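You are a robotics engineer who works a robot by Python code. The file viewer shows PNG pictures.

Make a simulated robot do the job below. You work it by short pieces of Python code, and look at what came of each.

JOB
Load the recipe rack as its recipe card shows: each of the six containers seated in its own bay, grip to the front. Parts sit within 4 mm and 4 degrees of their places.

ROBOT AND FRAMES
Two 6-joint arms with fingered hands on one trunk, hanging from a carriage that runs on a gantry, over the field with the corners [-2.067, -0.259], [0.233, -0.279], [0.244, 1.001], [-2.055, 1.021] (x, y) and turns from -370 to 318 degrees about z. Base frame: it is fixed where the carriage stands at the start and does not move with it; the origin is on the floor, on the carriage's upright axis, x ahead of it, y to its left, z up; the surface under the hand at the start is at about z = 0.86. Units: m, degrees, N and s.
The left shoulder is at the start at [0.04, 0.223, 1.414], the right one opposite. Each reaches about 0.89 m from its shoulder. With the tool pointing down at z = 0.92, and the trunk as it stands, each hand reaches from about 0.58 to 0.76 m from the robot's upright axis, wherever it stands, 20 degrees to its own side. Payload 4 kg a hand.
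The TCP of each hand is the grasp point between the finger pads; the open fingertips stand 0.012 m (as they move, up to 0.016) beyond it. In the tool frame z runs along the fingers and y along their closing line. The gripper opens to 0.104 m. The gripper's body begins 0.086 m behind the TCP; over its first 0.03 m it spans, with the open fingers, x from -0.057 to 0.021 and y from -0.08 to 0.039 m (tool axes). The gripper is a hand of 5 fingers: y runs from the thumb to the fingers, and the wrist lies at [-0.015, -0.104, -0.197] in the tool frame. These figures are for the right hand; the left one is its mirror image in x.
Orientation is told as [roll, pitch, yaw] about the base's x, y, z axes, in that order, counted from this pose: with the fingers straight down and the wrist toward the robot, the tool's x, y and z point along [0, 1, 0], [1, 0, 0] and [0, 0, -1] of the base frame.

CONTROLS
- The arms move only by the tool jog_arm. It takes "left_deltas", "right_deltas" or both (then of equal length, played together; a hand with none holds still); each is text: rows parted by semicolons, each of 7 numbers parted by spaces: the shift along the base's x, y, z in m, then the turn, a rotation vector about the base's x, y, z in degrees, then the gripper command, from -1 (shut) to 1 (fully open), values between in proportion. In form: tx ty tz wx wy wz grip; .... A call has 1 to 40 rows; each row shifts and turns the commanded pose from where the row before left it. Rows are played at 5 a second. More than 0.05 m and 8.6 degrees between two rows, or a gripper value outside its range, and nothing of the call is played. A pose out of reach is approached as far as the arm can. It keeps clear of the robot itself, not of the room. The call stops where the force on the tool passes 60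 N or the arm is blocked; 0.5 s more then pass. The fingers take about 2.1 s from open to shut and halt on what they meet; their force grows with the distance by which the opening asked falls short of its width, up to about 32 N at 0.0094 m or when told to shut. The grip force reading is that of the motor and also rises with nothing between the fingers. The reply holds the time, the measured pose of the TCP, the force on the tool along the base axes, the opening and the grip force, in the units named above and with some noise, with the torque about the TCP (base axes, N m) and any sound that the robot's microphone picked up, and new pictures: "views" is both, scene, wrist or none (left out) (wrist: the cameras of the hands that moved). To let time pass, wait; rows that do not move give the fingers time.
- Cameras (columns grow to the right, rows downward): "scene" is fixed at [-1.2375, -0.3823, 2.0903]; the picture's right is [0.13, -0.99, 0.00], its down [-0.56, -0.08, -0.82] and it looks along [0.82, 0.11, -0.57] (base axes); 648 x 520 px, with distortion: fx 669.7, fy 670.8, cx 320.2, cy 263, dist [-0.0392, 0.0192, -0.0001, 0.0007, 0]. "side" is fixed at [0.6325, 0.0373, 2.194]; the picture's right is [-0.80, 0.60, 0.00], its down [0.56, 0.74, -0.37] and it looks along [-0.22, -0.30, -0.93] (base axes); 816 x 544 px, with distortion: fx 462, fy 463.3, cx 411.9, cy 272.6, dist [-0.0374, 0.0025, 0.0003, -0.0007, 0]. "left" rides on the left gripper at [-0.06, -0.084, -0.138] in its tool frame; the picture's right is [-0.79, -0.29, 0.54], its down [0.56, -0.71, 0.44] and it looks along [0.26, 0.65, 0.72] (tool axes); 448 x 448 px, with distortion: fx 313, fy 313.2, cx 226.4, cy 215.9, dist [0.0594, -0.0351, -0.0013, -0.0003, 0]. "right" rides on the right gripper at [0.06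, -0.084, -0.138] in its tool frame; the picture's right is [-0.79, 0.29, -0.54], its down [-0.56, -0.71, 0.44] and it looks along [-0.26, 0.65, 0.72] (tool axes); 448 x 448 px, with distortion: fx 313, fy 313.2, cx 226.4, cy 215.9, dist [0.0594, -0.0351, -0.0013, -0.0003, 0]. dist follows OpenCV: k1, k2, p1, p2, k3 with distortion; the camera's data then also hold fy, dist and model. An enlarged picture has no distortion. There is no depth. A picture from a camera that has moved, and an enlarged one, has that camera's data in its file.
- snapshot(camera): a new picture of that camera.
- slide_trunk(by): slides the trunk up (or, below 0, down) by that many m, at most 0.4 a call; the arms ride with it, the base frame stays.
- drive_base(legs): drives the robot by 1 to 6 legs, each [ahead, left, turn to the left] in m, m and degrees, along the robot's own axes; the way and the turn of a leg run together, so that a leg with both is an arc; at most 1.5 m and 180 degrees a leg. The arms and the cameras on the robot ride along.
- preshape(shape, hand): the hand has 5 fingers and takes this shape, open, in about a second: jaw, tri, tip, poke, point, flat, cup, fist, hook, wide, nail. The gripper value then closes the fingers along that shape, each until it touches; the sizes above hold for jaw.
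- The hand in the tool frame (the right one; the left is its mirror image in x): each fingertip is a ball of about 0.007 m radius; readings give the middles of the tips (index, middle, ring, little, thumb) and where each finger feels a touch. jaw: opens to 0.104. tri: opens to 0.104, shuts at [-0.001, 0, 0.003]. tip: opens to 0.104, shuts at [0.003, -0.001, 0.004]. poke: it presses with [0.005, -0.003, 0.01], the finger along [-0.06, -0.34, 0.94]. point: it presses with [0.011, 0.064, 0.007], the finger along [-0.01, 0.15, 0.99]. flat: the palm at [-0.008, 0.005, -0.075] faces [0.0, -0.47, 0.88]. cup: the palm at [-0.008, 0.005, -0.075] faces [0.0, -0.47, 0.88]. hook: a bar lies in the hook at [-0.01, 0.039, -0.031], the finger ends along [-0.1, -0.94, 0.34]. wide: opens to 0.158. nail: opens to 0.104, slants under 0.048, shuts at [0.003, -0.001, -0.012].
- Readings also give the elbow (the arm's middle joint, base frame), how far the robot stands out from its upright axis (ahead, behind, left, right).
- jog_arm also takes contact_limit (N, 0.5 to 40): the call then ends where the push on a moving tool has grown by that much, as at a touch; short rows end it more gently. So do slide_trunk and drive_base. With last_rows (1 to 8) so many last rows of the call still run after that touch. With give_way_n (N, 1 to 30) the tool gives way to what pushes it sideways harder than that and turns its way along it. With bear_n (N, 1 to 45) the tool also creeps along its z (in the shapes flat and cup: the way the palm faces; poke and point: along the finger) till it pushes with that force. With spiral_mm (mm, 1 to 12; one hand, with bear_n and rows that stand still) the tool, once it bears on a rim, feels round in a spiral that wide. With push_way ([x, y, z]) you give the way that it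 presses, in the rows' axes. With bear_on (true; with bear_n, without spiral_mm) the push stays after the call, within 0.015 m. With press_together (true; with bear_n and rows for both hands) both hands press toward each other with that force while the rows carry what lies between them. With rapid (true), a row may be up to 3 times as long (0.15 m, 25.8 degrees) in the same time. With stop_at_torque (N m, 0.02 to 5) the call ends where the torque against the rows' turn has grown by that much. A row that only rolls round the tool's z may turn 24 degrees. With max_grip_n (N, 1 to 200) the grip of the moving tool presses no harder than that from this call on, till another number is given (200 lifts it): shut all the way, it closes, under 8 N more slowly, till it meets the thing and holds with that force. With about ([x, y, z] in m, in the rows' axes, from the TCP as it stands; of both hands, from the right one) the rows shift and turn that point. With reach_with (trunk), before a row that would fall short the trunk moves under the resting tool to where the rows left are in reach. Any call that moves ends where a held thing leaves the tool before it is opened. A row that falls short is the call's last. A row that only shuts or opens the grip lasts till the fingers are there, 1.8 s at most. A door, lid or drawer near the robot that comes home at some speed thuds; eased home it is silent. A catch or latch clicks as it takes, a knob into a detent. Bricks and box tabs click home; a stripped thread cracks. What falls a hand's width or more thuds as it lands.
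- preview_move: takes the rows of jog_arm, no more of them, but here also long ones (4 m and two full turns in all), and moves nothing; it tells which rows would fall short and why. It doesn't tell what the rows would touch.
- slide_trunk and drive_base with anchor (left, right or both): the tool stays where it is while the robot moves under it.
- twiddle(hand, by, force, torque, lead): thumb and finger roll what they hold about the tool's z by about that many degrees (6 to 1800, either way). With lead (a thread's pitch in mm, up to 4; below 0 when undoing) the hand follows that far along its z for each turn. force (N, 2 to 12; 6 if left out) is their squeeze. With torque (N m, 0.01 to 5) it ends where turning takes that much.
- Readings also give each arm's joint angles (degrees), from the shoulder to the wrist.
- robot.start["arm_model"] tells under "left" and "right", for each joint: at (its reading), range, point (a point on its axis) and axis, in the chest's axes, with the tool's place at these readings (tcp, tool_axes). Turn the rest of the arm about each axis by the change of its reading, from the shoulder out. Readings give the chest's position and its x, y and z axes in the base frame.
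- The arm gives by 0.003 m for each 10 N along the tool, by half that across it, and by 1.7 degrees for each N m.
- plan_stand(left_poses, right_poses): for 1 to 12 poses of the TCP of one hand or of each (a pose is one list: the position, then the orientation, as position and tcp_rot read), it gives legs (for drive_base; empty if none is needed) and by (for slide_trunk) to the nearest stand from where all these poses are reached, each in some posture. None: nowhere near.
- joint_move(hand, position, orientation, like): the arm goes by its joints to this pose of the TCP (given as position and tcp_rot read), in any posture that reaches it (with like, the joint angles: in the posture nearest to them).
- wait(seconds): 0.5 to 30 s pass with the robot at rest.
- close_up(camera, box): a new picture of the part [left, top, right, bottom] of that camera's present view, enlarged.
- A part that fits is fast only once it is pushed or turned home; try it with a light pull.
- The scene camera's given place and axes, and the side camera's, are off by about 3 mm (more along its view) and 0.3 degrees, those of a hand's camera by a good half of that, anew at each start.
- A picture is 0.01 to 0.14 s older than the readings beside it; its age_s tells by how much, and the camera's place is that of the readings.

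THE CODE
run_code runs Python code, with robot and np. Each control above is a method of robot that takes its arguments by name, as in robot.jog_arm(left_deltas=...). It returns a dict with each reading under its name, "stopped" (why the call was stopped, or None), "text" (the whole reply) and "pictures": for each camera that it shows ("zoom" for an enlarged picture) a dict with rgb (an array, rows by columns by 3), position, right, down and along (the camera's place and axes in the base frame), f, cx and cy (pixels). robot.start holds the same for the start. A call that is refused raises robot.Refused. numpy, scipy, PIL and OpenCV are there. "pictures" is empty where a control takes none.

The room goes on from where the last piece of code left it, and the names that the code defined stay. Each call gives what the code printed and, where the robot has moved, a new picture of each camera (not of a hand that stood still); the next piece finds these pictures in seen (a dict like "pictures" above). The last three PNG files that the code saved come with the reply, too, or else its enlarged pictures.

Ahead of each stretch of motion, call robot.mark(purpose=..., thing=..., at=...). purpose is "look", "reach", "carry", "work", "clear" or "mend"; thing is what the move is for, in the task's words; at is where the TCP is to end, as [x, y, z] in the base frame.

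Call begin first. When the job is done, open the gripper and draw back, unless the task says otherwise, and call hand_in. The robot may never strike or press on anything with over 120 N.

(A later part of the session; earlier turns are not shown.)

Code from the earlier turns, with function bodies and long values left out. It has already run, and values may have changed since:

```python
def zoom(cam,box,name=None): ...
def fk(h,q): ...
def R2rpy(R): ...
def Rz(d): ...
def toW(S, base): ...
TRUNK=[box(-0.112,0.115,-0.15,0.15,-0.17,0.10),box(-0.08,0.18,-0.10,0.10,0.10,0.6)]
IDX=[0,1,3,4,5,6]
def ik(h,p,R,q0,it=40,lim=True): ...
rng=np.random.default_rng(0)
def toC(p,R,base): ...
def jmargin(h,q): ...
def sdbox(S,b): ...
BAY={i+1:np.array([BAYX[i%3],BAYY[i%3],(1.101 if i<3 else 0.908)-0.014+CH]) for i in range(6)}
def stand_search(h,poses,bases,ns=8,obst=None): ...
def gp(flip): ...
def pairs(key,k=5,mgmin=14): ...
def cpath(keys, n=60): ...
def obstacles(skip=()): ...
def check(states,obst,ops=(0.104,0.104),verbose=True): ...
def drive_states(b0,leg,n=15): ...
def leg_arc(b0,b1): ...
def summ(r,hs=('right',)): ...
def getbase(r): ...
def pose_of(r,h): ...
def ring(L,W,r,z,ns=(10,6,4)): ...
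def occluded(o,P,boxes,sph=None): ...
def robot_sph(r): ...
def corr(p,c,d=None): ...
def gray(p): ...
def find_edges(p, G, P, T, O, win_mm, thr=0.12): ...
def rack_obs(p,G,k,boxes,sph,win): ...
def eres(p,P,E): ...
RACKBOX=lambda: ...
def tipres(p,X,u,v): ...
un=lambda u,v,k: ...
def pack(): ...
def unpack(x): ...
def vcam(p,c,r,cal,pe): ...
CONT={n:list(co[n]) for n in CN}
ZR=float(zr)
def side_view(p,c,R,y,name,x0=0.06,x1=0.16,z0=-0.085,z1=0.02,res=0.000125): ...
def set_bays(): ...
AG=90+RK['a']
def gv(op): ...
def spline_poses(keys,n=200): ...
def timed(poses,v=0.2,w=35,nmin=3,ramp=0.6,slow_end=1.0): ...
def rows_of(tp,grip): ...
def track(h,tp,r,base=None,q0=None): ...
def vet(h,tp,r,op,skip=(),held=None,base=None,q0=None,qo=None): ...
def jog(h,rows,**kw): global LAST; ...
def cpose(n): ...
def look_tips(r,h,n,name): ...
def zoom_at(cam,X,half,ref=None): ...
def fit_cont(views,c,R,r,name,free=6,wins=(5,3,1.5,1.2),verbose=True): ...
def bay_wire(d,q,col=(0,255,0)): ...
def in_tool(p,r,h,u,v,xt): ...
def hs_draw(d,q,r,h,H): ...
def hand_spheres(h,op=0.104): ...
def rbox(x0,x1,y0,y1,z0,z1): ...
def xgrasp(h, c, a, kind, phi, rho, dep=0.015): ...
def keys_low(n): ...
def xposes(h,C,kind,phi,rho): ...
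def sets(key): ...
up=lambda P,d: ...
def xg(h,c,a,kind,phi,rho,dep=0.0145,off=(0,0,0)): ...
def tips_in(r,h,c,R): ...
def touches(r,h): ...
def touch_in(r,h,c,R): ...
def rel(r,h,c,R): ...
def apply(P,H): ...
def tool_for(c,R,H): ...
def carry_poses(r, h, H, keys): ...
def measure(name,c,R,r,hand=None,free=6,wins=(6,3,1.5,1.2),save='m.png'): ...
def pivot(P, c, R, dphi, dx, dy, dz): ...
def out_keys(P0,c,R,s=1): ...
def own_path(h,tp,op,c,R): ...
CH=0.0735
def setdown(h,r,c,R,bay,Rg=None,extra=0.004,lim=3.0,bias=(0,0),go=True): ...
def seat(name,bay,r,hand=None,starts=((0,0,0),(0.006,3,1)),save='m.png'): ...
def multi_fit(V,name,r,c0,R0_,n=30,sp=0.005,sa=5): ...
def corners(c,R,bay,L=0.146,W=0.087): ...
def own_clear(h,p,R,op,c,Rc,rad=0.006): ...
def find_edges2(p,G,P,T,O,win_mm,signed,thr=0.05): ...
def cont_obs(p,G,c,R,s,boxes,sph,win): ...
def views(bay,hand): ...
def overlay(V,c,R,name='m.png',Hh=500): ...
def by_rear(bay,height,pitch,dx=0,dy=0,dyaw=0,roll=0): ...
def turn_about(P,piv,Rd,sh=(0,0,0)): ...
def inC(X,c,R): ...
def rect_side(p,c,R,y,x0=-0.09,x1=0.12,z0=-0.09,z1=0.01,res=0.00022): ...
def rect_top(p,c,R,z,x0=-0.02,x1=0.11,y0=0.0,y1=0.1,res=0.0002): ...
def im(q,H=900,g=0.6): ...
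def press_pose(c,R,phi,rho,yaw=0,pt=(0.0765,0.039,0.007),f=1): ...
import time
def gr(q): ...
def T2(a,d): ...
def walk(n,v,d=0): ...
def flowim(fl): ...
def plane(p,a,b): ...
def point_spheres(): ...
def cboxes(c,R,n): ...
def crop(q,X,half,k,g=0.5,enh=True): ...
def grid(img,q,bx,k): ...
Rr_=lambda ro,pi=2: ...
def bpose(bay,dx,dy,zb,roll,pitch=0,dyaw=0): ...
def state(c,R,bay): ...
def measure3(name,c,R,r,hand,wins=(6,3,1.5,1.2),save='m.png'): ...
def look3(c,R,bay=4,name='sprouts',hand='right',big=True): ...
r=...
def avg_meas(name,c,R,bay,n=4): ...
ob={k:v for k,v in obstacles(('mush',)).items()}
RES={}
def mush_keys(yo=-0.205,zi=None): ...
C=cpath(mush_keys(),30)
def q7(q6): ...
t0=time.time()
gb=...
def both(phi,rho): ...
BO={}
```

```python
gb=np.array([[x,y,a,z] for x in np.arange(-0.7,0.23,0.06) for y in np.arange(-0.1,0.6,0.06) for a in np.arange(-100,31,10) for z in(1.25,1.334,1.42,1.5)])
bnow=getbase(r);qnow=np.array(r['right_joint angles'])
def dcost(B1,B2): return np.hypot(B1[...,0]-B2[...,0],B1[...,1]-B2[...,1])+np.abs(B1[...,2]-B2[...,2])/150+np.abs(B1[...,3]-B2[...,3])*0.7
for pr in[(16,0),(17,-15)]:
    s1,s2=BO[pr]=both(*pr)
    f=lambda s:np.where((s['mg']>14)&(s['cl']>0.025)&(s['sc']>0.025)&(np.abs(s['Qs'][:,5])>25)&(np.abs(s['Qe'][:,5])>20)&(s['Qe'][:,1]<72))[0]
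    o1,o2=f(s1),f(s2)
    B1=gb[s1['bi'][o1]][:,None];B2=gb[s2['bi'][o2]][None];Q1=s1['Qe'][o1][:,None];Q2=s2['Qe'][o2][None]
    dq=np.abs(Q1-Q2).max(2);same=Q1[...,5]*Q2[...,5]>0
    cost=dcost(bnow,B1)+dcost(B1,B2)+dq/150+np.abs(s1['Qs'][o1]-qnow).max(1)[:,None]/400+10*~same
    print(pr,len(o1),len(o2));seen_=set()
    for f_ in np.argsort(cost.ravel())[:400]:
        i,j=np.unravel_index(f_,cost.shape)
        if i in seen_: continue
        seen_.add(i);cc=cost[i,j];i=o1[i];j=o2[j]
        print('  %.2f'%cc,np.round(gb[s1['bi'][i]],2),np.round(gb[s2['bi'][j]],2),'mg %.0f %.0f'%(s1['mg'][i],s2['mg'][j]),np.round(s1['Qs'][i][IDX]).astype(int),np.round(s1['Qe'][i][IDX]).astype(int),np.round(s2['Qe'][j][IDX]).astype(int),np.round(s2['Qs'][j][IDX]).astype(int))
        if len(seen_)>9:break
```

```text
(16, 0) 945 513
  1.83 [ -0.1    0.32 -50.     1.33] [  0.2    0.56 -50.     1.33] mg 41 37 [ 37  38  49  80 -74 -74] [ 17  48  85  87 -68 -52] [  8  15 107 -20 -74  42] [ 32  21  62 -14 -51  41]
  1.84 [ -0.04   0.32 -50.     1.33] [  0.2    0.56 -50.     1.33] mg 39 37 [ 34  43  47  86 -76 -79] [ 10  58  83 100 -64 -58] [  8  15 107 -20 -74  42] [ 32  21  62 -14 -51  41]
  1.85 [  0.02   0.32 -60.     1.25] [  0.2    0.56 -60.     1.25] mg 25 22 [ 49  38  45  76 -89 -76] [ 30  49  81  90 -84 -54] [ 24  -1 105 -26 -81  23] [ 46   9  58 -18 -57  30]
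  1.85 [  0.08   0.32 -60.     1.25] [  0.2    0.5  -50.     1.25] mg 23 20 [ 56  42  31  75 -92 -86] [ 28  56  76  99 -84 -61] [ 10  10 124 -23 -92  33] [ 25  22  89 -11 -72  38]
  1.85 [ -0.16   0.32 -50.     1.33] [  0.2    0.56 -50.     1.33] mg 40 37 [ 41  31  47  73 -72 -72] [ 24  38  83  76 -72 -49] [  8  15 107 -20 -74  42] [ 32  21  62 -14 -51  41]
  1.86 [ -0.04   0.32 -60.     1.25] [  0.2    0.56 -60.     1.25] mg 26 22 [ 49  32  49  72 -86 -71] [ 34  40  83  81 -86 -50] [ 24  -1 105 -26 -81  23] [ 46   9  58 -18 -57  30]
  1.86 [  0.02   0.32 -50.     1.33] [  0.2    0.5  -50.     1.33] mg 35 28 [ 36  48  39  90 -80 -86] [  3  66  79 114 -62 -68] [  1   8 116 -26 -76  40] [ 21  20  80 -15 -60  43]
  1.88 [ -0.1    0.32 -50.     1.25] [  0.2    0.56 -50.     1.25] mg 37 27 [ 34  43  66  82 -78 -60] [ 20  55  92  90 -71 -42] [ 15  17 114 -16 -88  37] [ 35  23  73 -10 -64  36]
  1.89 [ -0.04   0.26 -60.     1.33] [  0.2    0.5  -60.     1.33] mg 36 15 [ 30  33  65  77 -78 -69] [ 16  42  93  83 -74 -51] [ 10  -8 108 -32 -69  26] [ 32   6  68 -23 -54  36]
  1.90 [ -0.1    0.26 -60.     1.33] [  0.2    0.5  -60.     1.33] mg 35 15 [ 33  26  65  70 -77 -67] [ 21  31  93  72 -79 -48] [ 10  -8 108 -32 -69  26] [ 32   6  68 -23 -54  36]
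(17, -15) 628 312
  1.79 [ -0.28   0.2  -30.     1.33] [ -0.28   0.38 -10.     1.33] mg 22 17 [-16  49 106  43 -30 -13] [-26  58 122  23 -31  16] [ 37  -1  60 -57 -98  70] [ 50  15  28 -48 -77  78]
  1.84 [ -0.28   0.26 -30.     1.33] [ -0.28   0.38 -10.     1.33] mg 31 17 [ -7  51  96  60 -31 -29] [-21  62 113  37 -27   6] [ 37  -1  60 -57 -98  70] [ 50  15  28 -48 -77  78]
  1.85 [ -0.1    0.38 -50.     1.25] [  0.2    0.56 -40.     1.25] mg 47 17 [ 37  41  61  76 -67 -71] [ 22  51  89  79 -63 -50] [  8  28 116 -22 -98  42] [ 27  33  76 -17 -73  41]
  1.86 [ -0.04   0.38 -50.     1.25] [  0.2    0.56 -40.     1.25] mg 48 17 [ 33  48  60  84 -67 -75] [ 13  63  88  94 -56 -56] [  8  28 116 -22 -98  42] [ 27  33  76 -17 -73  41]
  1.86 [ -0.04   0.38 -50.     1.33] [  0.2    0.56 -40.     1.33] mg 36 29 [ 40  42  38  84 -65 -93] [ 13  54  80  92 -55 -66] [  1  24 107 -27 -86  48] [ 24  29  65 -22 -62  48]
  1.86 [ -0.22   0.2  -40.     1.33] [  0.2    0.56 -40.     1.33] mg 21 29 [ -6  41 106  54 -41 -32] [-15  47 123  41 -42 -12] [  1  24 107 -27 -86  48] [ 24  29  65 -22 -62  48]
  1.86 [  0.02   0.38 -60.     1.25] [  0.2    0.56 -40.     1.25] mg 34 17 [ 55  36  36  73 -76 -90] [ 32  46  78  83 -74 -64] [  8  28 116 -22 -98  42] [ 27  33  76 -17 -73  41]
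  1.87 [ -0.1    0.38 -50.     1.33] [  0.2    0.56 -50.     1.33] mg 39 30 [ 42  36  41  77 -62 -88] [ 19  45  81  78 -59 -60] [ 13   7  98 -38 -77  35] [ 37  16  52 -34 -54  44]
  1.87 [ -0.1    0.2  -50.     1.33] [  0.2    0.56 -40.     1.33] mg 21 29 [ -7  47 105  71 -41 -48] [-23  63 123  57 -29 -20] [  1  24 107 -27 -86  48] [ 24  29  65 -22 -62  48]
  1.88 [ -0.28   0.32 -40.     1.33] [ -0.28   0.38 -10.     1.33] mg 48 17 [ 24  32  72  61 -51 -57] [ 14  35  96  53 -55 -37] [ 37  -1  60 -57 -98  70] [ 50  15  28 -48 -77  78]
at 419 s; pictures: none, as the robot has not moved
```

```python
def shiftP(P,b0,b1):
    p,R=toC(*P,b0);B=Rz(b1[2]);return B@p+np.array([b1[0],b1[1],b1[3]]),B@R
def vet_drive(b0,b1,qL,qR,skip,op=(0.104,0.086),held=None,h='right'):
    leg=leg_arc(b0,b1);S=drive_states(b0,leg,15)
    best=check([(s,qL,qR) for s in S],obstacles(skip),op,False);print('drive',np.round(leg,3),{k:v for k,v in best.items() if 'jm' not in k and 'trunk' not in k})
    if held is not None:
        p,R=fk(h,qR if h=='right' else qL)[:2];pts=np.vstack([ring(0.162,0.103,0.01,0)[0],ring(0.146,0.088,0.01,-CH)[0],[[0.139,0,-0.066],[0.128,0,0]]]);bb={}
        for i,s in enumerate(S):
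            X=toW(np.c_[(pts@held[1].T+held[0])@R.T+p,np.zeros(len(pts))],s)
            for k_,bx in obstacles(skip).items():
                v=sdbox(X,bx).min()
                if v<0.06 and(k_ not in bb or v<bb[k_][0]): bb[k_]=(round(float(v),3),i)
        print('  load',bb)
    return leg
qL=np.array(r['left_joint angles']);P0=pose_of(r,'right');cM,RM=cpose('mush');b6=BAY[6]
PHI,RHO=17,0
G_=xg('right',cM,RM,'X',PHI,RHO,dep=0.0145,off=(0.001,0.001,0));Hm=(G_[1].T@(cM-G_[0]),G_[1].T@RM)
bA=np.array([-0.06,0.35,-50,bnow[3]]);bB=np.array([0.13,0.51,-48,bnow[3]])
TrA=(np.array([-0.075,-0.30,1.02]),Rz(-35)@G_[1]);Tr0=shiftP(TrA,bA,bnow);print(Tr0[0],R2rpy(Tr0[1]))
tp1=timed(spline_poses([P0,(P0[0]+[-0.03,0.06,0.015],Rz(6)@P0[1]),Tr0]),v=0.2,w=35)
Q1=vet('right',tp1,r,0.086);vet_drive(bnow,bA,qL,Q1[-1],())
tp2=timed(spline_poses([TrA,(G_[0]+[0,0.03,0.06],Rz(-5)@G_[1]),up(G_,0.03),G_]),v=0.16,w=32,slow_end=1.5)
Q2=vet('right',tp2,r,0.086,('mush',),base=bA,q0=Q1[-1]);own_path('right',tp2,0.086,cM,RM)
cT=[-0.02,-0.33,b6[2]+0.03,128]
tp3=timed(spline_poses([G_]+[tool_for(k[:3],Rz(k[3]),Hm) for k in[[cM[0]-0.004,cM[1]+0.002,ZR+0.02,174.6],[cM[0]-0.015,cM[1]+0.05,ZR+0.055,160],cT]]),v=0.14,w=30)
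Q3=vet('right',tp3,r,0.048,('mush',),held=Hm,base=bA,q0=Q2[-1]);vet_drive(bA,bB,qL,Q3[-1],('mush',),held=Hm)
TrB=shiftP(tp3[-1],bA,bB);print(apply(TrB,Hm)[0])
tp4=timed(spline_poses([TrB]+[tool_for(k[:3],Rz(k[3]),Hm) for k in[[b6[0]-0.004,-0.195,b6[2]+0.031,98],[b6[0],-0.26,b6[2]+0.03,AG],[b6[0],-0.36,b6[2]+0.024,AG],[b6[0],b6[1],b6[2]+0.019,AG],[*b6,AG]]]),v=0.14,w=30)
Q4=vet('right',tp4,r,0.048,('mush',),held=Hm,base=bB,q0=Q3[-1])
for Q in(Q1,Q2,Q3,Q4): print(np.round(Q[::4][:,IDX]).astype(int).tolist())
```

```text
[ 0.2366 -0.135   1.02  ] [  0.    -17.    -37.544]
rows 13 ikerr 0.0000 maxstep 13 qend [-20.  67. 120.  34. -34.  33.] {'right hand': (0.014, 'upp', 0), 'right arm': (0.151, 'upp', 0), 'right trunk': (0.088, '', 4), 'right jm': (18.896, '', 3), 'arm-arm': (0.242, '', 0)}
drive [-0.061 -0.318 -2.86 ] {'left hand': (0.203, 'wall', 0), 'left arm': (0.209, 'wall', 0), 'right hand': (0.035, 'uppp', 8), 'right arm': (0.152, 'parts', 14), 'arm-arm': (0.386, '', 0), 'body': (0.333, 'parts', 14)}
rows 11 ikerr 0.0520 maxstep 32 qend [ 53.  39.  21.  77. -79. -92.] {'right hand': (0.033, 'table', 11), 'right arm': (0.067, 'parts', 11), 'right trunk': (0.246, '', 7), 'right jm': (0.0, '', 9), 'arm-arm': (0.308, '', 9)}
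  own [107 106 101  91  78  64  44  21  15  10   9   9]
rows 13 ikerr 0.0467 maxstep 24 qend [-25.  51. 126.  10. -45.  44.] {'right hand': (0.036, 'table', 0), 'right arm': (0.063, 'parts', 0), 'right trunk': (0.203, '', 13), 'right jm': (17.576, '', 13), 'arm-arm': (0.319, '', 1)}
  load {'table': (0.003, 0), 'p3': (0.021, 0), 'lowp': (0.024, 0)}
drive [0.004 0.248 2.   ] {'left hand': (0.264, 'card', 0), 'left arm': (0.303, 'wall', 14), 'right hand': (0.094, 'table', 0), 'right arm': (0.107, 'parts', 0), 'arm-arm': (0.38, '', 14), 'body': (0.333, 'parts', 0)}
  load {'p1': (-0.011, 7), 'lowp': (0.039, 9), 'low': (0.018, 9)}
[ 0.1937 -0.1682  1.0002]
rows 17 ikerr 0.0000 maxstep 10 qend [ 27.  14.  71. -24. -57.  46.] {'right hand': (0.009, 'upp', 15), 'right arm': (0.096, 'upp', 17), 'right trunk': (0.105, '', 9), 'right jm': (16.721, '', 3), 'arm-arm': (0.255, '', 8)}
  load {'low': (-0.012, 17), 'p1': (0.013, 10), 'onion0': (0.013, 17), 'p3': (0.026, 17), 'lowp': (0.009, 17)}
[[39, -2, 57, -53, -61, 64], [22, -3, 91, -41, -65, 41], [4, 22, 118, 2, -67, 24], [-18, 64, 120, 34, -37, 32]]
[[-20, 67, 120, 34, -34, 33], [-2, 64, 102, 81, -42, -22], [56, 40, 22, 76, -80, -89]]
[[49, 39, 27, 79, -79, -89], [24, 49, 68, 90, -68, -61], [-19, 67, 111, 57, -26, 6], [-26, 52, 126, 11, -43, 44]]
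[[-25, 51, 126, 10, -45, 44], [-11, 24, 126, -2, -65, 32], [5, 1, 113, -32, -73, 36], [18, 10, 92, -26, -69, 43], [27, 14, 72, -23, -58, 46]]
at 419 s; pictures: none, as the robot has not moved
```

```python
LP=np.vstack([ring(0.162,0.103,0.01,0)[0][::2],ring(0.146,0.088,0.01,-CH)[0][::2],[[0.139,0,-0.066],[0.128,0,0]]])
def load_clear(c,R,ob):
    X=np.c_[LP@R.T+c,np.zeros(len(LP))];return min(sdbox(X,bx).min() for k_,bx in ob.items() if k_!='table')
def trackq(h,poses,b,q):
    Q=[]
    for P in poses:
        q,e=ik(h,*toC(*P,b),q,it=25)
        if e>1e-3: return None
        Q.append(q)
    return np.array(Q)
def qual(h,Q): return min(min(jmargin(h,q) for q in Q),np.abs(Q[:,5]).min()-12,(90-Q[:,1]).min(),Q[:,3].min()-14)
obM={k:v for k,v in obstacles(('mush',)).items() if k in('p1','p3','low','lowp','uppp','onion0','onion1')}
best=[];t0=time.time()
while time.time()-t0<60:
    bA=np.array([rng.uniform(-0.2,0),rng.uniform(0.26,0.38),rng.uniform(-62,-35),bnow[3]]);bB=np.array([rng.uniform(0.08,0.22),rng.uniform(0.46,0.58),rng.uniform(-62,-40),bnow[3]])
    cT=[rng.uniform(-0.08,0.03),rng.uniform(-0.38,-0.26),1.0,rng.uniform(120,160)]
    PT=tool_for(cT[:3],Rz(cT[3]),Hm)
    cl=min(load_clear(*apply(shiftP(PT,bA,s),Hm),obM) for s in drive_states(bA,leg_arc(bA,bB),7))
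    if cl<0.03: continue
    PB=shiftP(PT,bA,bB);cB,RB=apply(PB,Hm)
    if cB[0]>b6[0]+0.02: continue
    Qa=trackq('right',[G_]+[tool_for(k[:3],Rz(k[3]),Hm) for k in[[cM[0]-0.012,cM[1]+0.045,ZR+0.055,165-(160-cT[3])*0.2],[(cM[0]+cT[0])/2-0.01,(cM[1]+cT[1])/2+0.02,1.0,(165+cT[3])/2],cT]],bA,q7([37,38,49,80,-74,-74]))
    if Qa is None: continue
    Qb=trackq('right',[tool_for(k[:3],Rz(k[3]),Hm) for k in[[b6[0]-0.004,-0.2,1.0,98],[b6[0],-0.28,1.0,AG],[*b6,AG]]],bB,Qa[-1])
    if Qb is None: continue
    qq=min(qual('right',Qa),qual('right',Qb))
    sc=min(qq,20)/20-dcost(bnow,bA)-dcost(bA,bB)-np.abs(np.diff(np.vstack([Qa,Qb]),axis=0)).max(1).sum()/600
    best.append((sc,qq,cl,bA,bB,cT,cB))
best.sort(key=lambda t:-t[0]);print(len(best))
for t in best[:8]: print('%.2f %.0f %.3f'%t[:3],*[np.round(v,2) for v in t[3:]])
```

```text
60
-0.38 17 0.035 [ -0.13   0.32 -51.34   1.33] [  0.16   0.55 -59.14   1.33] [ -0.04  -0.31   1.   145.53] [ 0.16 -0.09  1.  ]
-0.49 15 0.058 [ -0.14   0.28 -52.02   1.33] [  0.11   0.56 -56.34   1.33] [ -0.07  -0.33   1.   147.9 ] [ 0.13 -0.05  1.  ]
-0.51 13 0.031 [ -0.07   0.29 -56.38   1.33] [  0.18   0.53 -62.     1.33] [ -0.06  -0.36   1.   124.85] [ 0.12 -0.12  1.  ]
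-0.51 12 0.043 [ -0.1    0.32 -50.04   1.33] [  0.1    0.56 -49.29   1.33] [ -0.08  -0.33   1.   122.3 ] [ 0.13 -0.09  1.  ]
-0.51 13 0.032 [ -0.1    0.33 -49.94   1.33] [  0.12   0.57 -46.89   1.33] [ -0.08  -0.33   1.   121.21] [ 0.18 -0.08  1.  ]
-0.51 16 0.049 [ -0.19   0.32 -47.73   1.33] [  0.16   0.56 -58.77   1.33] [ -0.05  -0.28   1.   153.44] [ 0.18 -0.06  1.  ]
-0.64 12 0.062 [ -0.08   0.28 -60.48   1.33] [  0.18   0.57 -57.86   1.33] [ -0.06  -0.28   1.   156.25] [0.22 0.01 1.  ]
-0.68 14 0.058 [ -0.13   0.27 -49.92   1.33] [  0.16   0.57 -60.14   1.33] [ -0.06  -0.33   1.   141.78] [ 0.12 -0.03  1.  ]
at 419 s; pictures: none, as the robot has not moved
```

```python
bA=np.array([-0.12,0.315,-51,bnow[3]]);bB=np.array([0.16,0.54,-57,bnow[3]]);cT=[-0.04,-0.313,1.0,143]
TrA=(np.array([-0.105,-0.30,1.02]),Rz(-25)@G_[1]);Tr0=shiftP(TrA,bA,bnow);print(Tr0[0],R2rpy(Tr0[1]))
tp1=timed(spline_poses([P0,(P0[0]+[-0.025,0.06,0.012],Rz(8)@P0[1]),Tr0]),v=0.2,w=35)
Q1=vet('right',tp1,r,0.086);leg=vet_drive(bnow,bA,qL,Q1[-1],())
tp2=timed(spline_poses([TrA,(G_[0]+[0,0.03,0.06],Rz(-5)@G_[1]),up(G_,0.03),G_]),v=0.16,w=32,slow_end=1.5)
Q2=vet('right',tp2,r,0.086,('mush',),base=bA,q0=Q1[-1]);own_path('right',tp2,0.086,cM,RM)
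tp3=timed(spline_poses([G_]+[tool_for(k[:3],Rz(k[3]),Hm) for k in[[cM[0]-0.004,cM[1]+0.002,ZR+0.02,174.6],[cM[0]-0.018,cM[1]+0.05,ZR+0.055,163],cT]]),v=0.14,w=30)
Q3=vet('right',tp3,r,0.048,('mush',),held=Hm,base=bA,q0=Q2[-1]);vet_drive(bA,bB,qL,Q3[-1],('mush',),held=Hm)
TrB=shiftP(tp3[-1],bA,bB);print(apply(TrB,Hm)[0])
tp4=timed(spline_poses([TrB]+[tool_for(k[:3],Rz(k[3]),Hm) for k in[[b6[0]-0.004,-0.195,b6[2]+0.031,98],[b6[0],-0.26,b6[2]+0.03,AG],[b6[0],-0.36,b6[2]+0.024,AG],[b6[0],b6[1],b6[2]+0.019,AG],[*b6,AG]]]),v=0.14,w=30)
Q4=vet('right',tp4,r,0.048,('mush',),held=Hm,base=bB,q0=Q3[-1])
for Q in(Q1,Q2,Q3,Q4): print(np.round(Q[::3][:,IDX]).astype(int).tolist())
pv=robot.preview_move(right_deltas='; '.join(rows_of(tp1,gv(0.086))));print(pv['text'][:400])
```

```text
[ 0.2755 -0.0977  1.02  ] [  0.    -17.    -26.544]
rows 14 ikerr 0.0000 maxstep 12 qend [-11.  57. 124.  48. -44.  11.] {'right hand': (0.014, 'upp', 0), 'right arm': (0.151, 'upp', 0), 'right trunk': (0.086, '', 4), 'right jm': (18.987, '', 3), 'arm-arm': (0.242, '', 0)}
drive [-0.071 -0.387 -3.86 ] {'left hand': (0.203, 'wall', 0), 'left arm': (0.209, 'wall', 0), 'right hand': (0.052, 'uppp', 9), 'right arm': (0.124, 'parts', 14), 'arm-arm': (0.366, '', 0), 'body': (0.293, 'parts', 14)}
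rows 11 ikerr 0.0000 maxstep 14 qend [ 38.  35.  49.  78. -74. -74.] {'right hand': (0.028, 'table', 11), 'right arm': (0.065, 'parts', 11), 'right trunk': (0.216, '', 11), 'right jm': (20.384, '', 0), 'arm-arm': (0.322, '', 11)}
  own [110 107  99  86  71  58  36  18  14  10   9   9]
rows 12 ikerr 0.0000 maxstep 14 qend [-25.  52. 129.  26. -40.  25.] {'right hand': (0.034, 'table', 0), 'right arm': (0.065, 'parts', 0), 'right trunk': (0.192, '', 12), 'right jm': (15.069, '', 12), 'arm-arm': (0.322, '', 0)}
  load {'table': (0.003, 0), 'p3': (0.021, 0), 'lowp': (0.024, 0)}
drive [-0.017  0.359 -6.   ] {'left hand': (0.221, 'card', 0), 'left arm': (0.325, 'card', 0), 'right hand': (0.053, 'parts', 0), 'right arm': (0.114, 'parts', 0), 'arm-arm': (0.373, '', 14), 'body': (0.293, 'parts', 0)}
  load {'p1': (0.029, 6), 'lowp': (0.05, 6), 'low': (0.054, 7)}
[ 0.1739 -0.0929  1.    ]
rows 18 ikerr 0.0000 maxstep 11 qend [ 39.   7.  54. -27. -48.  42.] {'right hand': (0.009, 'upp', 16), 'right arm': (0.096, 'upp', 18), 'right trunk': (0.087, '', 10), 'right jm': (13.971, '', 3), 'arm-arm': (0.238, '', 8)}
  load {'low': (-0.012, 18), 'p1': (0.013, 11), 'onion0': (0.013, 18), 'p3': (0.026, 18), 'lowp': (0.009, 18)}
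[[39, -2, 57, -53, -61, 64], [28, -4, 79, -47, -63, 49], [13, 2, 108, -21, -66, 23], [2, 21, 122, 10, -67, 15], [-9, 50, 124, 40, -50, 13]]
[[-11, 57, 124, 48, -44, 11], [0, 53, 112, 65, -50, -12], [23, 42, 81, 79, -68, -49], [37, 36, 53, 78, -74, -71]]
[[38, 35, 49, 78, -74, -74], [30, 39, 66, 80, -73, -63], [4, 49, 101, 74, -52, -29], [-17, 55, 122, 44, -39, 9], [-25, 52, 129, 26, -40, 25]]
[[-25, 52, 129, 26, -40, 25], [-16, 34, 130, 18, -56, 19], [-2, 7, 123, -6, -69, 15], [12, -3, 105, -28, -68, 27], [23, 2, 86, -28, -64, 35], [35, 6, 65, -25, -55, 38], [39, 7, 54, -27, -48, 42]]
every row is in reach
right fingertips at the last pose, as now bent (base frame): [[0.32, -0.107, 1.029], [0.311, -0.125, 1.029], [0.243, -0.109, 1.07], [0.232, -0.121, 1.076], [0.236, -0.076, 1.003]]
at 419 s; pictures: scene, side
```

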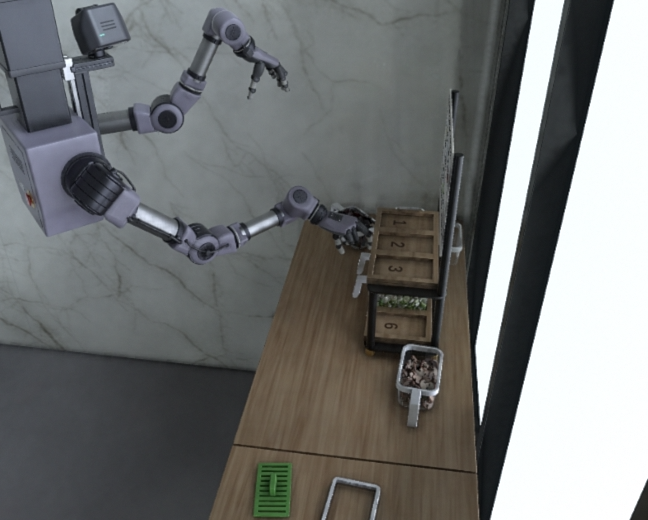

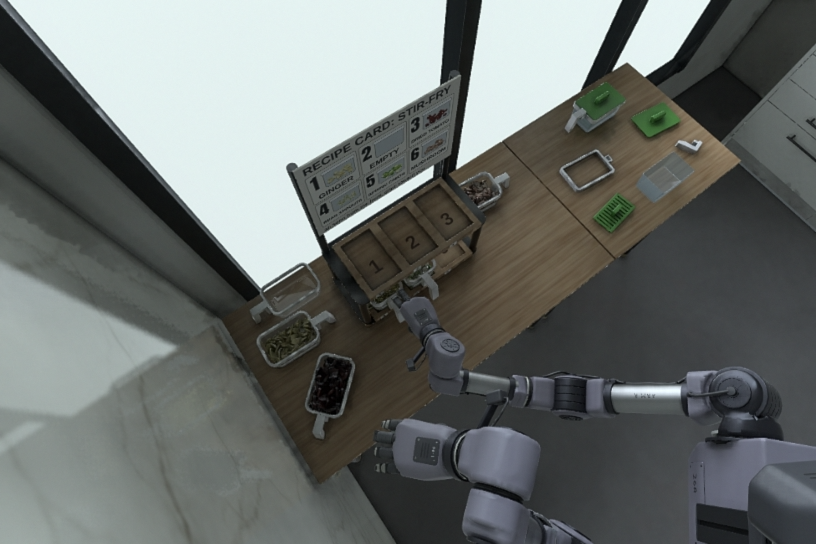

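```python
robot.mark(purpose='reach',thing='mushroom container',at=list(map(float,G_[0])))
r=jog('right',rows_of(tp1,gv(0.086)))
leg=leg_arc(getbase(r),bA)
r=robot.drive_base(legs=[leg]);LAST=r;summ(r)
if not r['stopped']:
    P0=pose_of(r,'right')
    tp2=timed(spline_poses([P0,(G_[0]+[0,0.03,0.06],Rz(-5)@G_[1]),up(G_,0.03),G_]),v=0.16,w=32,slow_end=1.5)
    Q2=vet('right',tp2,r,0.086,('mush',));own_path('right',tp2,0.086,cM,RM)
    if track('right',tp2,r)[1]<1e-3:
        r=jog('right',rows_of(tp2,gv(0.086)))
        print(np.round(tips_in(r,'right',cM,RM),4),touches(r,'right'))
        Vm=[zoom_at('side',cM+[-0.07,0,-0.01],40),zoom_at('scene',cM+[-0.07,0,-0.01],45),corr(zoom('right',[110,100,400,390]),'right')]
        overlay(Vm,cM,RM,'m.png')
```

```text
t 422.5 stopped None base [0.2197, 0.5147, -47.2] chest [0.2191, 0.5148, 1.334]
right p [0.2751, -0.0961, 1.0204] rot [-0.1, -17.1, -26.7] F [-0.4, 0.5, -0.3] T [-0.01, -0.02, 0.02] open 0.0874 grip 0.0 q [-11.6, 56.9, 0.0, 123.9, 46.7, -44.0, 11.1]
t 425.2 stopped None base [-0.1159, 0.3218, -51.1] chest [-0.1154, 0.3213, 1.3341]
right p [-0.101, -0.2916, 1.0179] rot [0.0, -17.3, -30.9] F [0.2, -0.5, -1.0] T [0.02, 0.01, 0.04] open 0.0874 grip 0.1 q [-11.6, 56.8, 0.0, 123.9, 46.7, -44.1, 11.1]
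rows 11 ikerr 0.0000 maxstep 15 qend [ 41.  35.  44.  77. -74. -77.] {'right hand': (0.028, 'table', 11), 'right arm': (0.065, 'parts', 11), 'right trunk': (0.219, '', 11), 'right jm': (20.131, '', 0), 'arm-arm': (0.319, '', 11)}
  own [113 110 102  88  72  59  38  19  15  10   9   9]
t 428.5 stopped None base [-0.1164, 0.3216, -51.1] chest [-0.1157, 0.3212, 1.3341]
right p [-0.096, -0.448, 0.9123] rot [0.0, -16.8, -5.3] F [-0.4, -0.5, 0.0] T [0.02, 0.0, -0.02] open 0.0876 grip 0.0 q [41.0, 34.6, 0.0, 44.9, 77.1, -74.5, -76.5]
[[ 0.0578 -0.0108 -0.0109]
 [ 0.0579  0.0098 -0.011 ]
 [ 0.1301  0.0259  0.0285]
 [ 0.1341  0.0421  0.0347]
 [ 0.1551  0.0004 -0.0394]] [None, None, None, None, None]
at 429 s; pictures: scene, right, left, side, m.png
```

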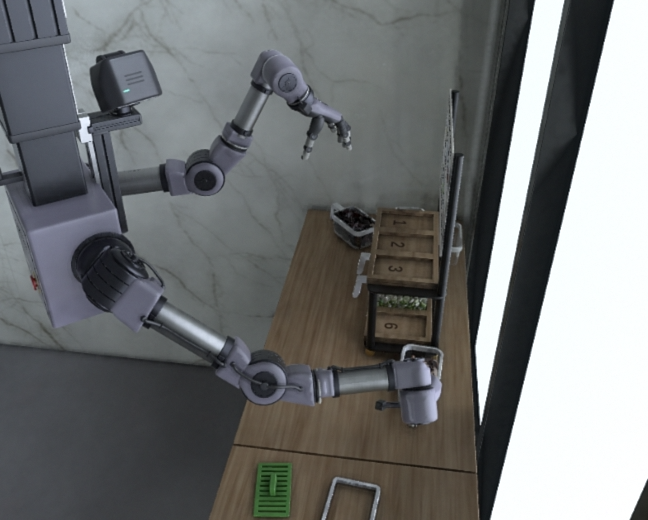

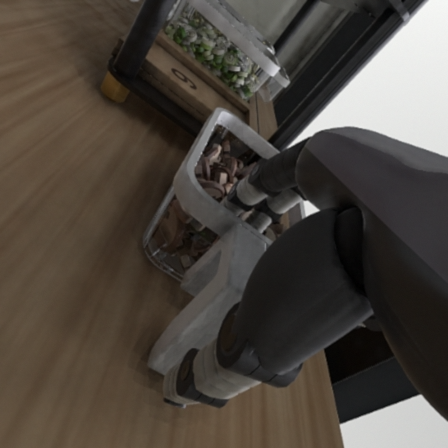

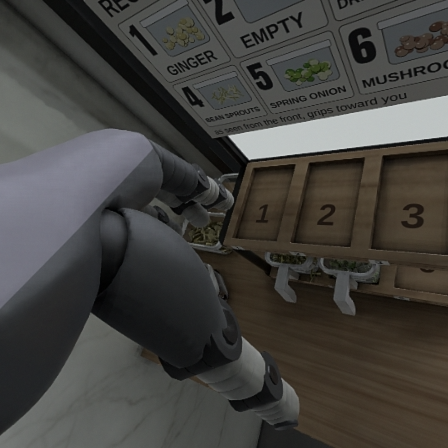

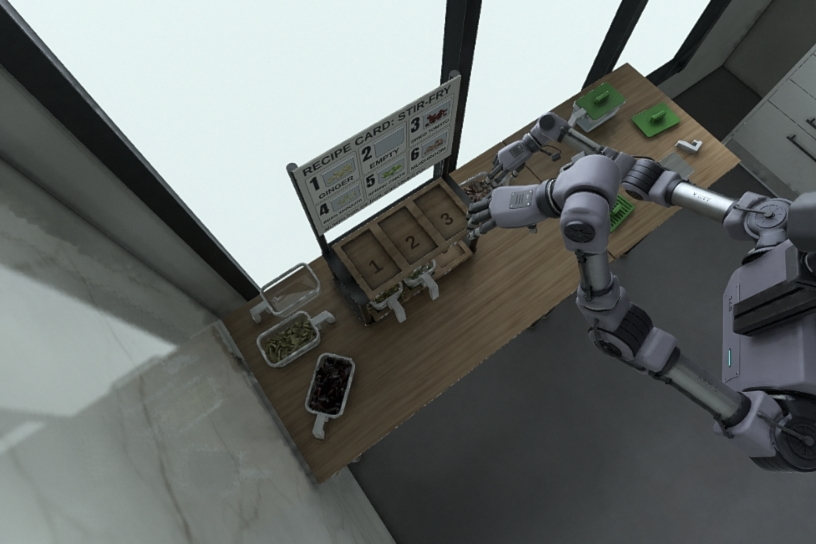

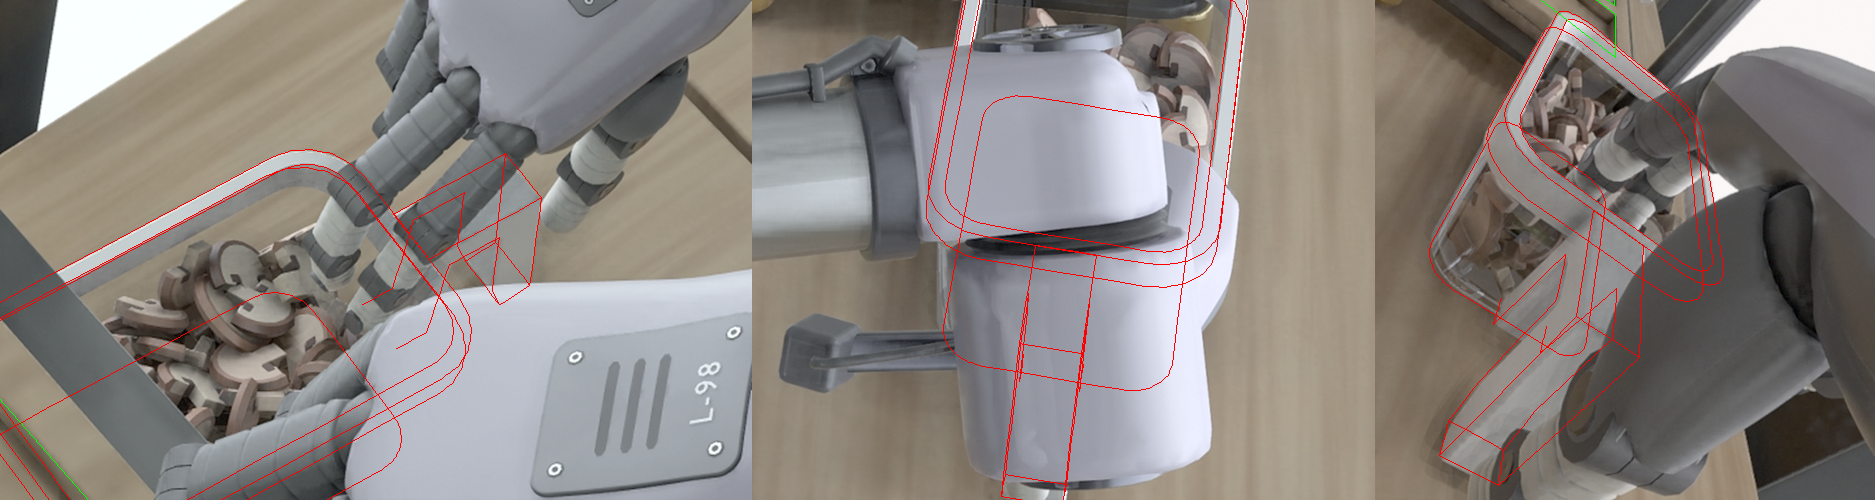

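```python
r=jog('right',['0 0 0 0 0 0 -1'])
print(np.round(tips_in(r,'right',cM,RM),4)[[0,1,4]],touch_in(r,'right',cM,RM))
tt=touches(r,'right')
if 0.04<r['right_opening']<0.06 and tt[4] is not None and tt[0] is not None and tt[1] is not None:
    HELD=rel(r,'right',cM,RM);P0=pose_of(r,'right')
    tp3=timed(spline_poses([P0]+[tool_for(k[:3],Rz(k[3]),HELD) for k in[[cM[0]-0.004,cM[1]+0.002,ZR+0.02,174.6],[cM[0]-0.018,cM[1]+0.05,ZR+0.055,163],cT]]),v=0.13,w=28)
    Q3=vet('right',tp3,r,0.048,('mush',),held=HELD)
    robot.mark(purpose='carry',thing='mushroom container to bay 6',at=list(map(float,tool_for(b6,Rz(AG),HELD)[0])))
    r=jog('right',rows_of(tp3,-1))
    c,R=apply(pose_of(r,'right'),HELD)
    Vh=[corr(zoom('right',[100,60,400,400]),'right'),zoom_at('side',c,60),zoom_at('scene',c,60)]
    c,R=fit_cont(Vh,c,R,r,'mush',6,(9,5,3,1.5,1.2));overlay(Vh,c,R,'m.png')
    print(np.round(tips_in(r,'right',c,R),4)[[0,1,4]],touch_in(r,'right',c,R))
```

```text
t 430.6 stopped None base [-0.1164, 0.3216, -51.1] chest [-0.1157, 0.3213, 1.3341]
right p [-0.0962, -0.4479, 0.9123] rot [0.0, -16.6, -5.3] F [0.7, 0.1, -0.1] T [0.03, 0.15, -0.02] open 0.0486 grip 32.1 q [41.0, 34.5, 0.0, 45.1, 76.8, -74.5, -76.3]
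[[ 0.0748 -0.0092 -0.0167]
 [ 0.074   0.0096 -0.0159]
 [ 0.141  -0.0005 -0.0351]] [array([ 0.0782, -0.009 , -0.0164]), array([ 0.0786,  0.0101, -0.0161]), None, None, array([ 0.1368,  0.0004, -0.0366])]
rows 12 ikerr 0.0000 maxstep 15 qend [-25.  54. 128.  27. -39.  25.] {'right hand': (0.034, 'table', 0), 'right arm': (0.066, 'parts', 0), 'right trunk': (0.199, '', 12), 'right jm': (15.989, '', 12), 'arm-arm': (0.319, '', 0)}
  load {'table': (0.003, 0), 'p3': (0.021, 0), 'lowp': (0.024, 0)}
t 433.6 stopped None base [-0.1163, 0.3216, -51.1] chest [-0.1155, 0.3214, 1.3341]
right p [-0.1251, -0.2468, 0.9791] rot [-0.1, -16.7, -36.8] F [0.0, -0.1, -1.7] T [0.12, 0.2, 0.03] open 0.0457 grip 31.8 q [-25.4, 54.5, 0.0, 128.1, 26.4, -38.4, 26.1]
mush c [-0.0443 -0.31    1.0017] roll,pitch(+=nose up),heading [  0.17   1.42 142.8 ] n [65, 86] med [0.31, 0.17]
[[ 0.0703 -0.01   -0.0148]
 [ 0.0702  0.0081 -0.0151]
 [ 0.1376 -0.0017 -0.0326]] [array([ 0.0747, -0.0108, -0.0155]), array([ 0.0745,  0.0079, -0.0143]), None, None, array([ 0.135 , -0.0017, -0.0328])]
at 434 s; pictures: scene, right, side, m.png
```

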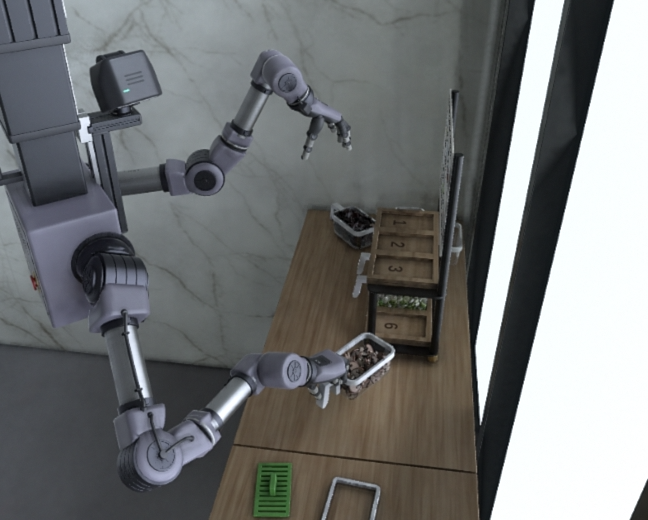

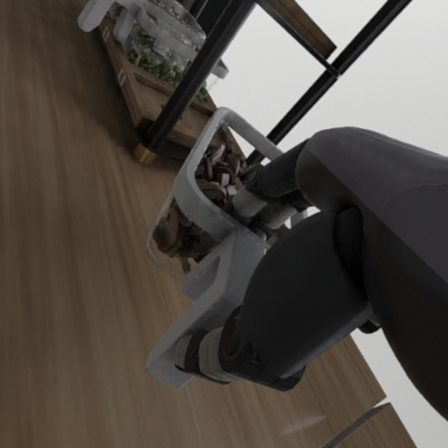

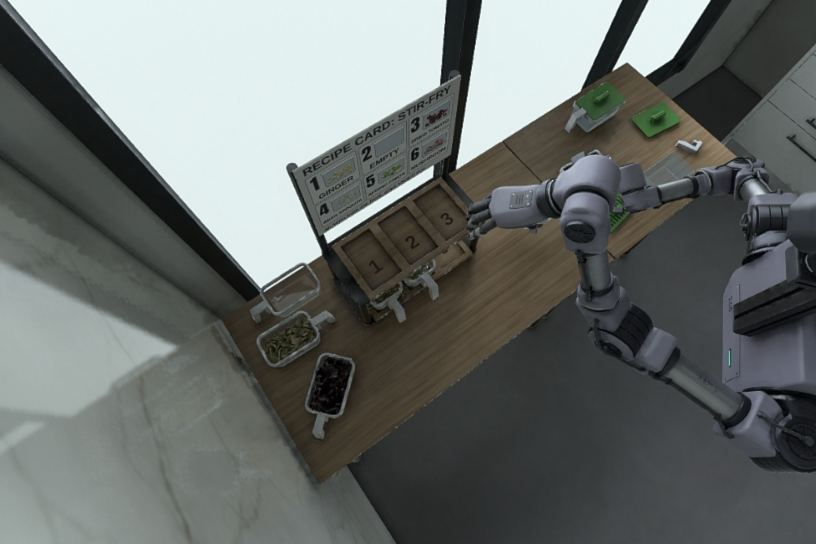

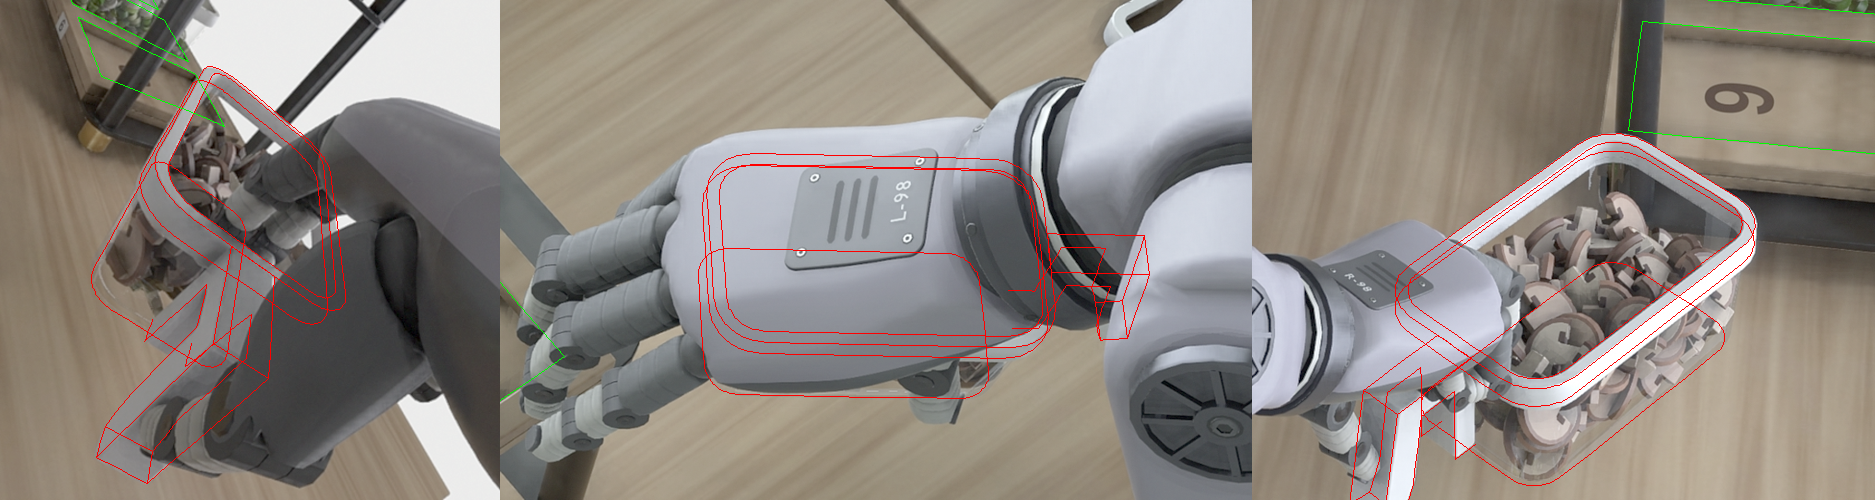

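```python
HELD=rel(r,'right',c,R)
leg=vet_drive(getbase(r),bB,qL,np.array(r['right_joint angles']),('mush',),held=HELD)
r=robot.drive_base(legs=[leg]);LAST=r;summ(r)
if not r['stopped']:
    P0=pose_of(r,'right')
    tp4=timed(spline_poses([P0]+[tool_for(k[:3],Rz(k[3]),HELD) for k in[[b6[0]-0.004,-0.195,b6[2]+0.031,98],[b6[0],-0.26,b6[2]+0.03,AG],[b6[0],-0.30,b6[2]+0.028,AG]]]),v=0.14,w=28)
    Q4=vet('right',tp4,r,0.048,('mush',),held=HELD)
    r=jog('right',rows_of(tp4,-1))
    c,R=apply(pose_of(r,'right'),HELD);state(c,R,6)
    c,R,V=measure('mush',c,R,r,'right',wins=(9,5,3,1.5,1.2));state(c,R,6)
    print(np.round(tips_in(r,'right',c,R),4)[[0,1,4]])
```

```text
drive [-0.015  0.352 -5.822] {'left hand': (0.227, 'card', 0), 'left arm': (0.331, 'card', 0), 'right hand': (0.053, 'parts', 0), 'right arm': (0.116, 'parts', 1), 'arm-arm': (0.378, '', 0), 'body': (0.298, 'parts', 0)}
  load {'p1': (0.033, 7), 'lowp': (0.055, 6), 'low': (0.057, 7)}
t 436.2 stopped None base [0.156, 0.5404, -56.8] chest [0.1549, 0.5373, 1.3334]
right p [0.0893, -0.0285, 0.9785] rot [-0.1, -16.7, -42.4] F [-0.2, 0.2, -2.7] T [0.14, 0.16, -0.01] open 0.0457 grip 32.0 q [-25.6, 54.5, 0.0, 128.0, 26.3, -38.1, 26.2]
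rows 14 ikerr 0.0000 maxstep 11 qend [ 25.   2.  85. -27. -66.  34.] {'right hand': (0.077, 'upp', 14), 'right arm': (0.187, 'upp', 14), 'right trunk': (0.086, '', 10), 'right jm': (14.33, '', 3), 'arm-arm': (0.233, '', 9)}
  load {'low': (0.016, 14), 'p1': (0.013, 11), 'onion0': (0.021, 13)}
t 440.0 stopped None base [0.1564, 0.5406, -56.8] chest [0.1551, 0.5374, 1.3334]
right p [0.2041, -0.1985, 0.9783] rot [0.4, -15.5, -90.5] F [-0.2, 0.4, -2.5] T [0.24, -0.02, 0.02] open 0.0457 grip 32.0 q [25.4, 1.9, 0.0, 84.4, -26.6, -65.2, 34.8]
  bottom dx,dy,zb [ 0.7 96.7 28.6] roll -0.3 pitch 0.2 dyaw -0.2
mush c [ 0.1995 -0.2995  0.9998] roll,pitch(+=nose up),heading [-0.66  0.84 89.19] n [62, 61] med [0.13, 0.17]
  bottom dx,dy,zb [-0.4 97.9 29.6] roll -0.7 pitch 0.8 dyaw -0.2
[[ 0.0685 -0.0114 -0.0152]
 [ 0.0684  0.0067 -0.0153]
 [ 0.136  -0.0029 -0.0322]]
at 440 s; pictures: scene, right, left, side, m.png
```

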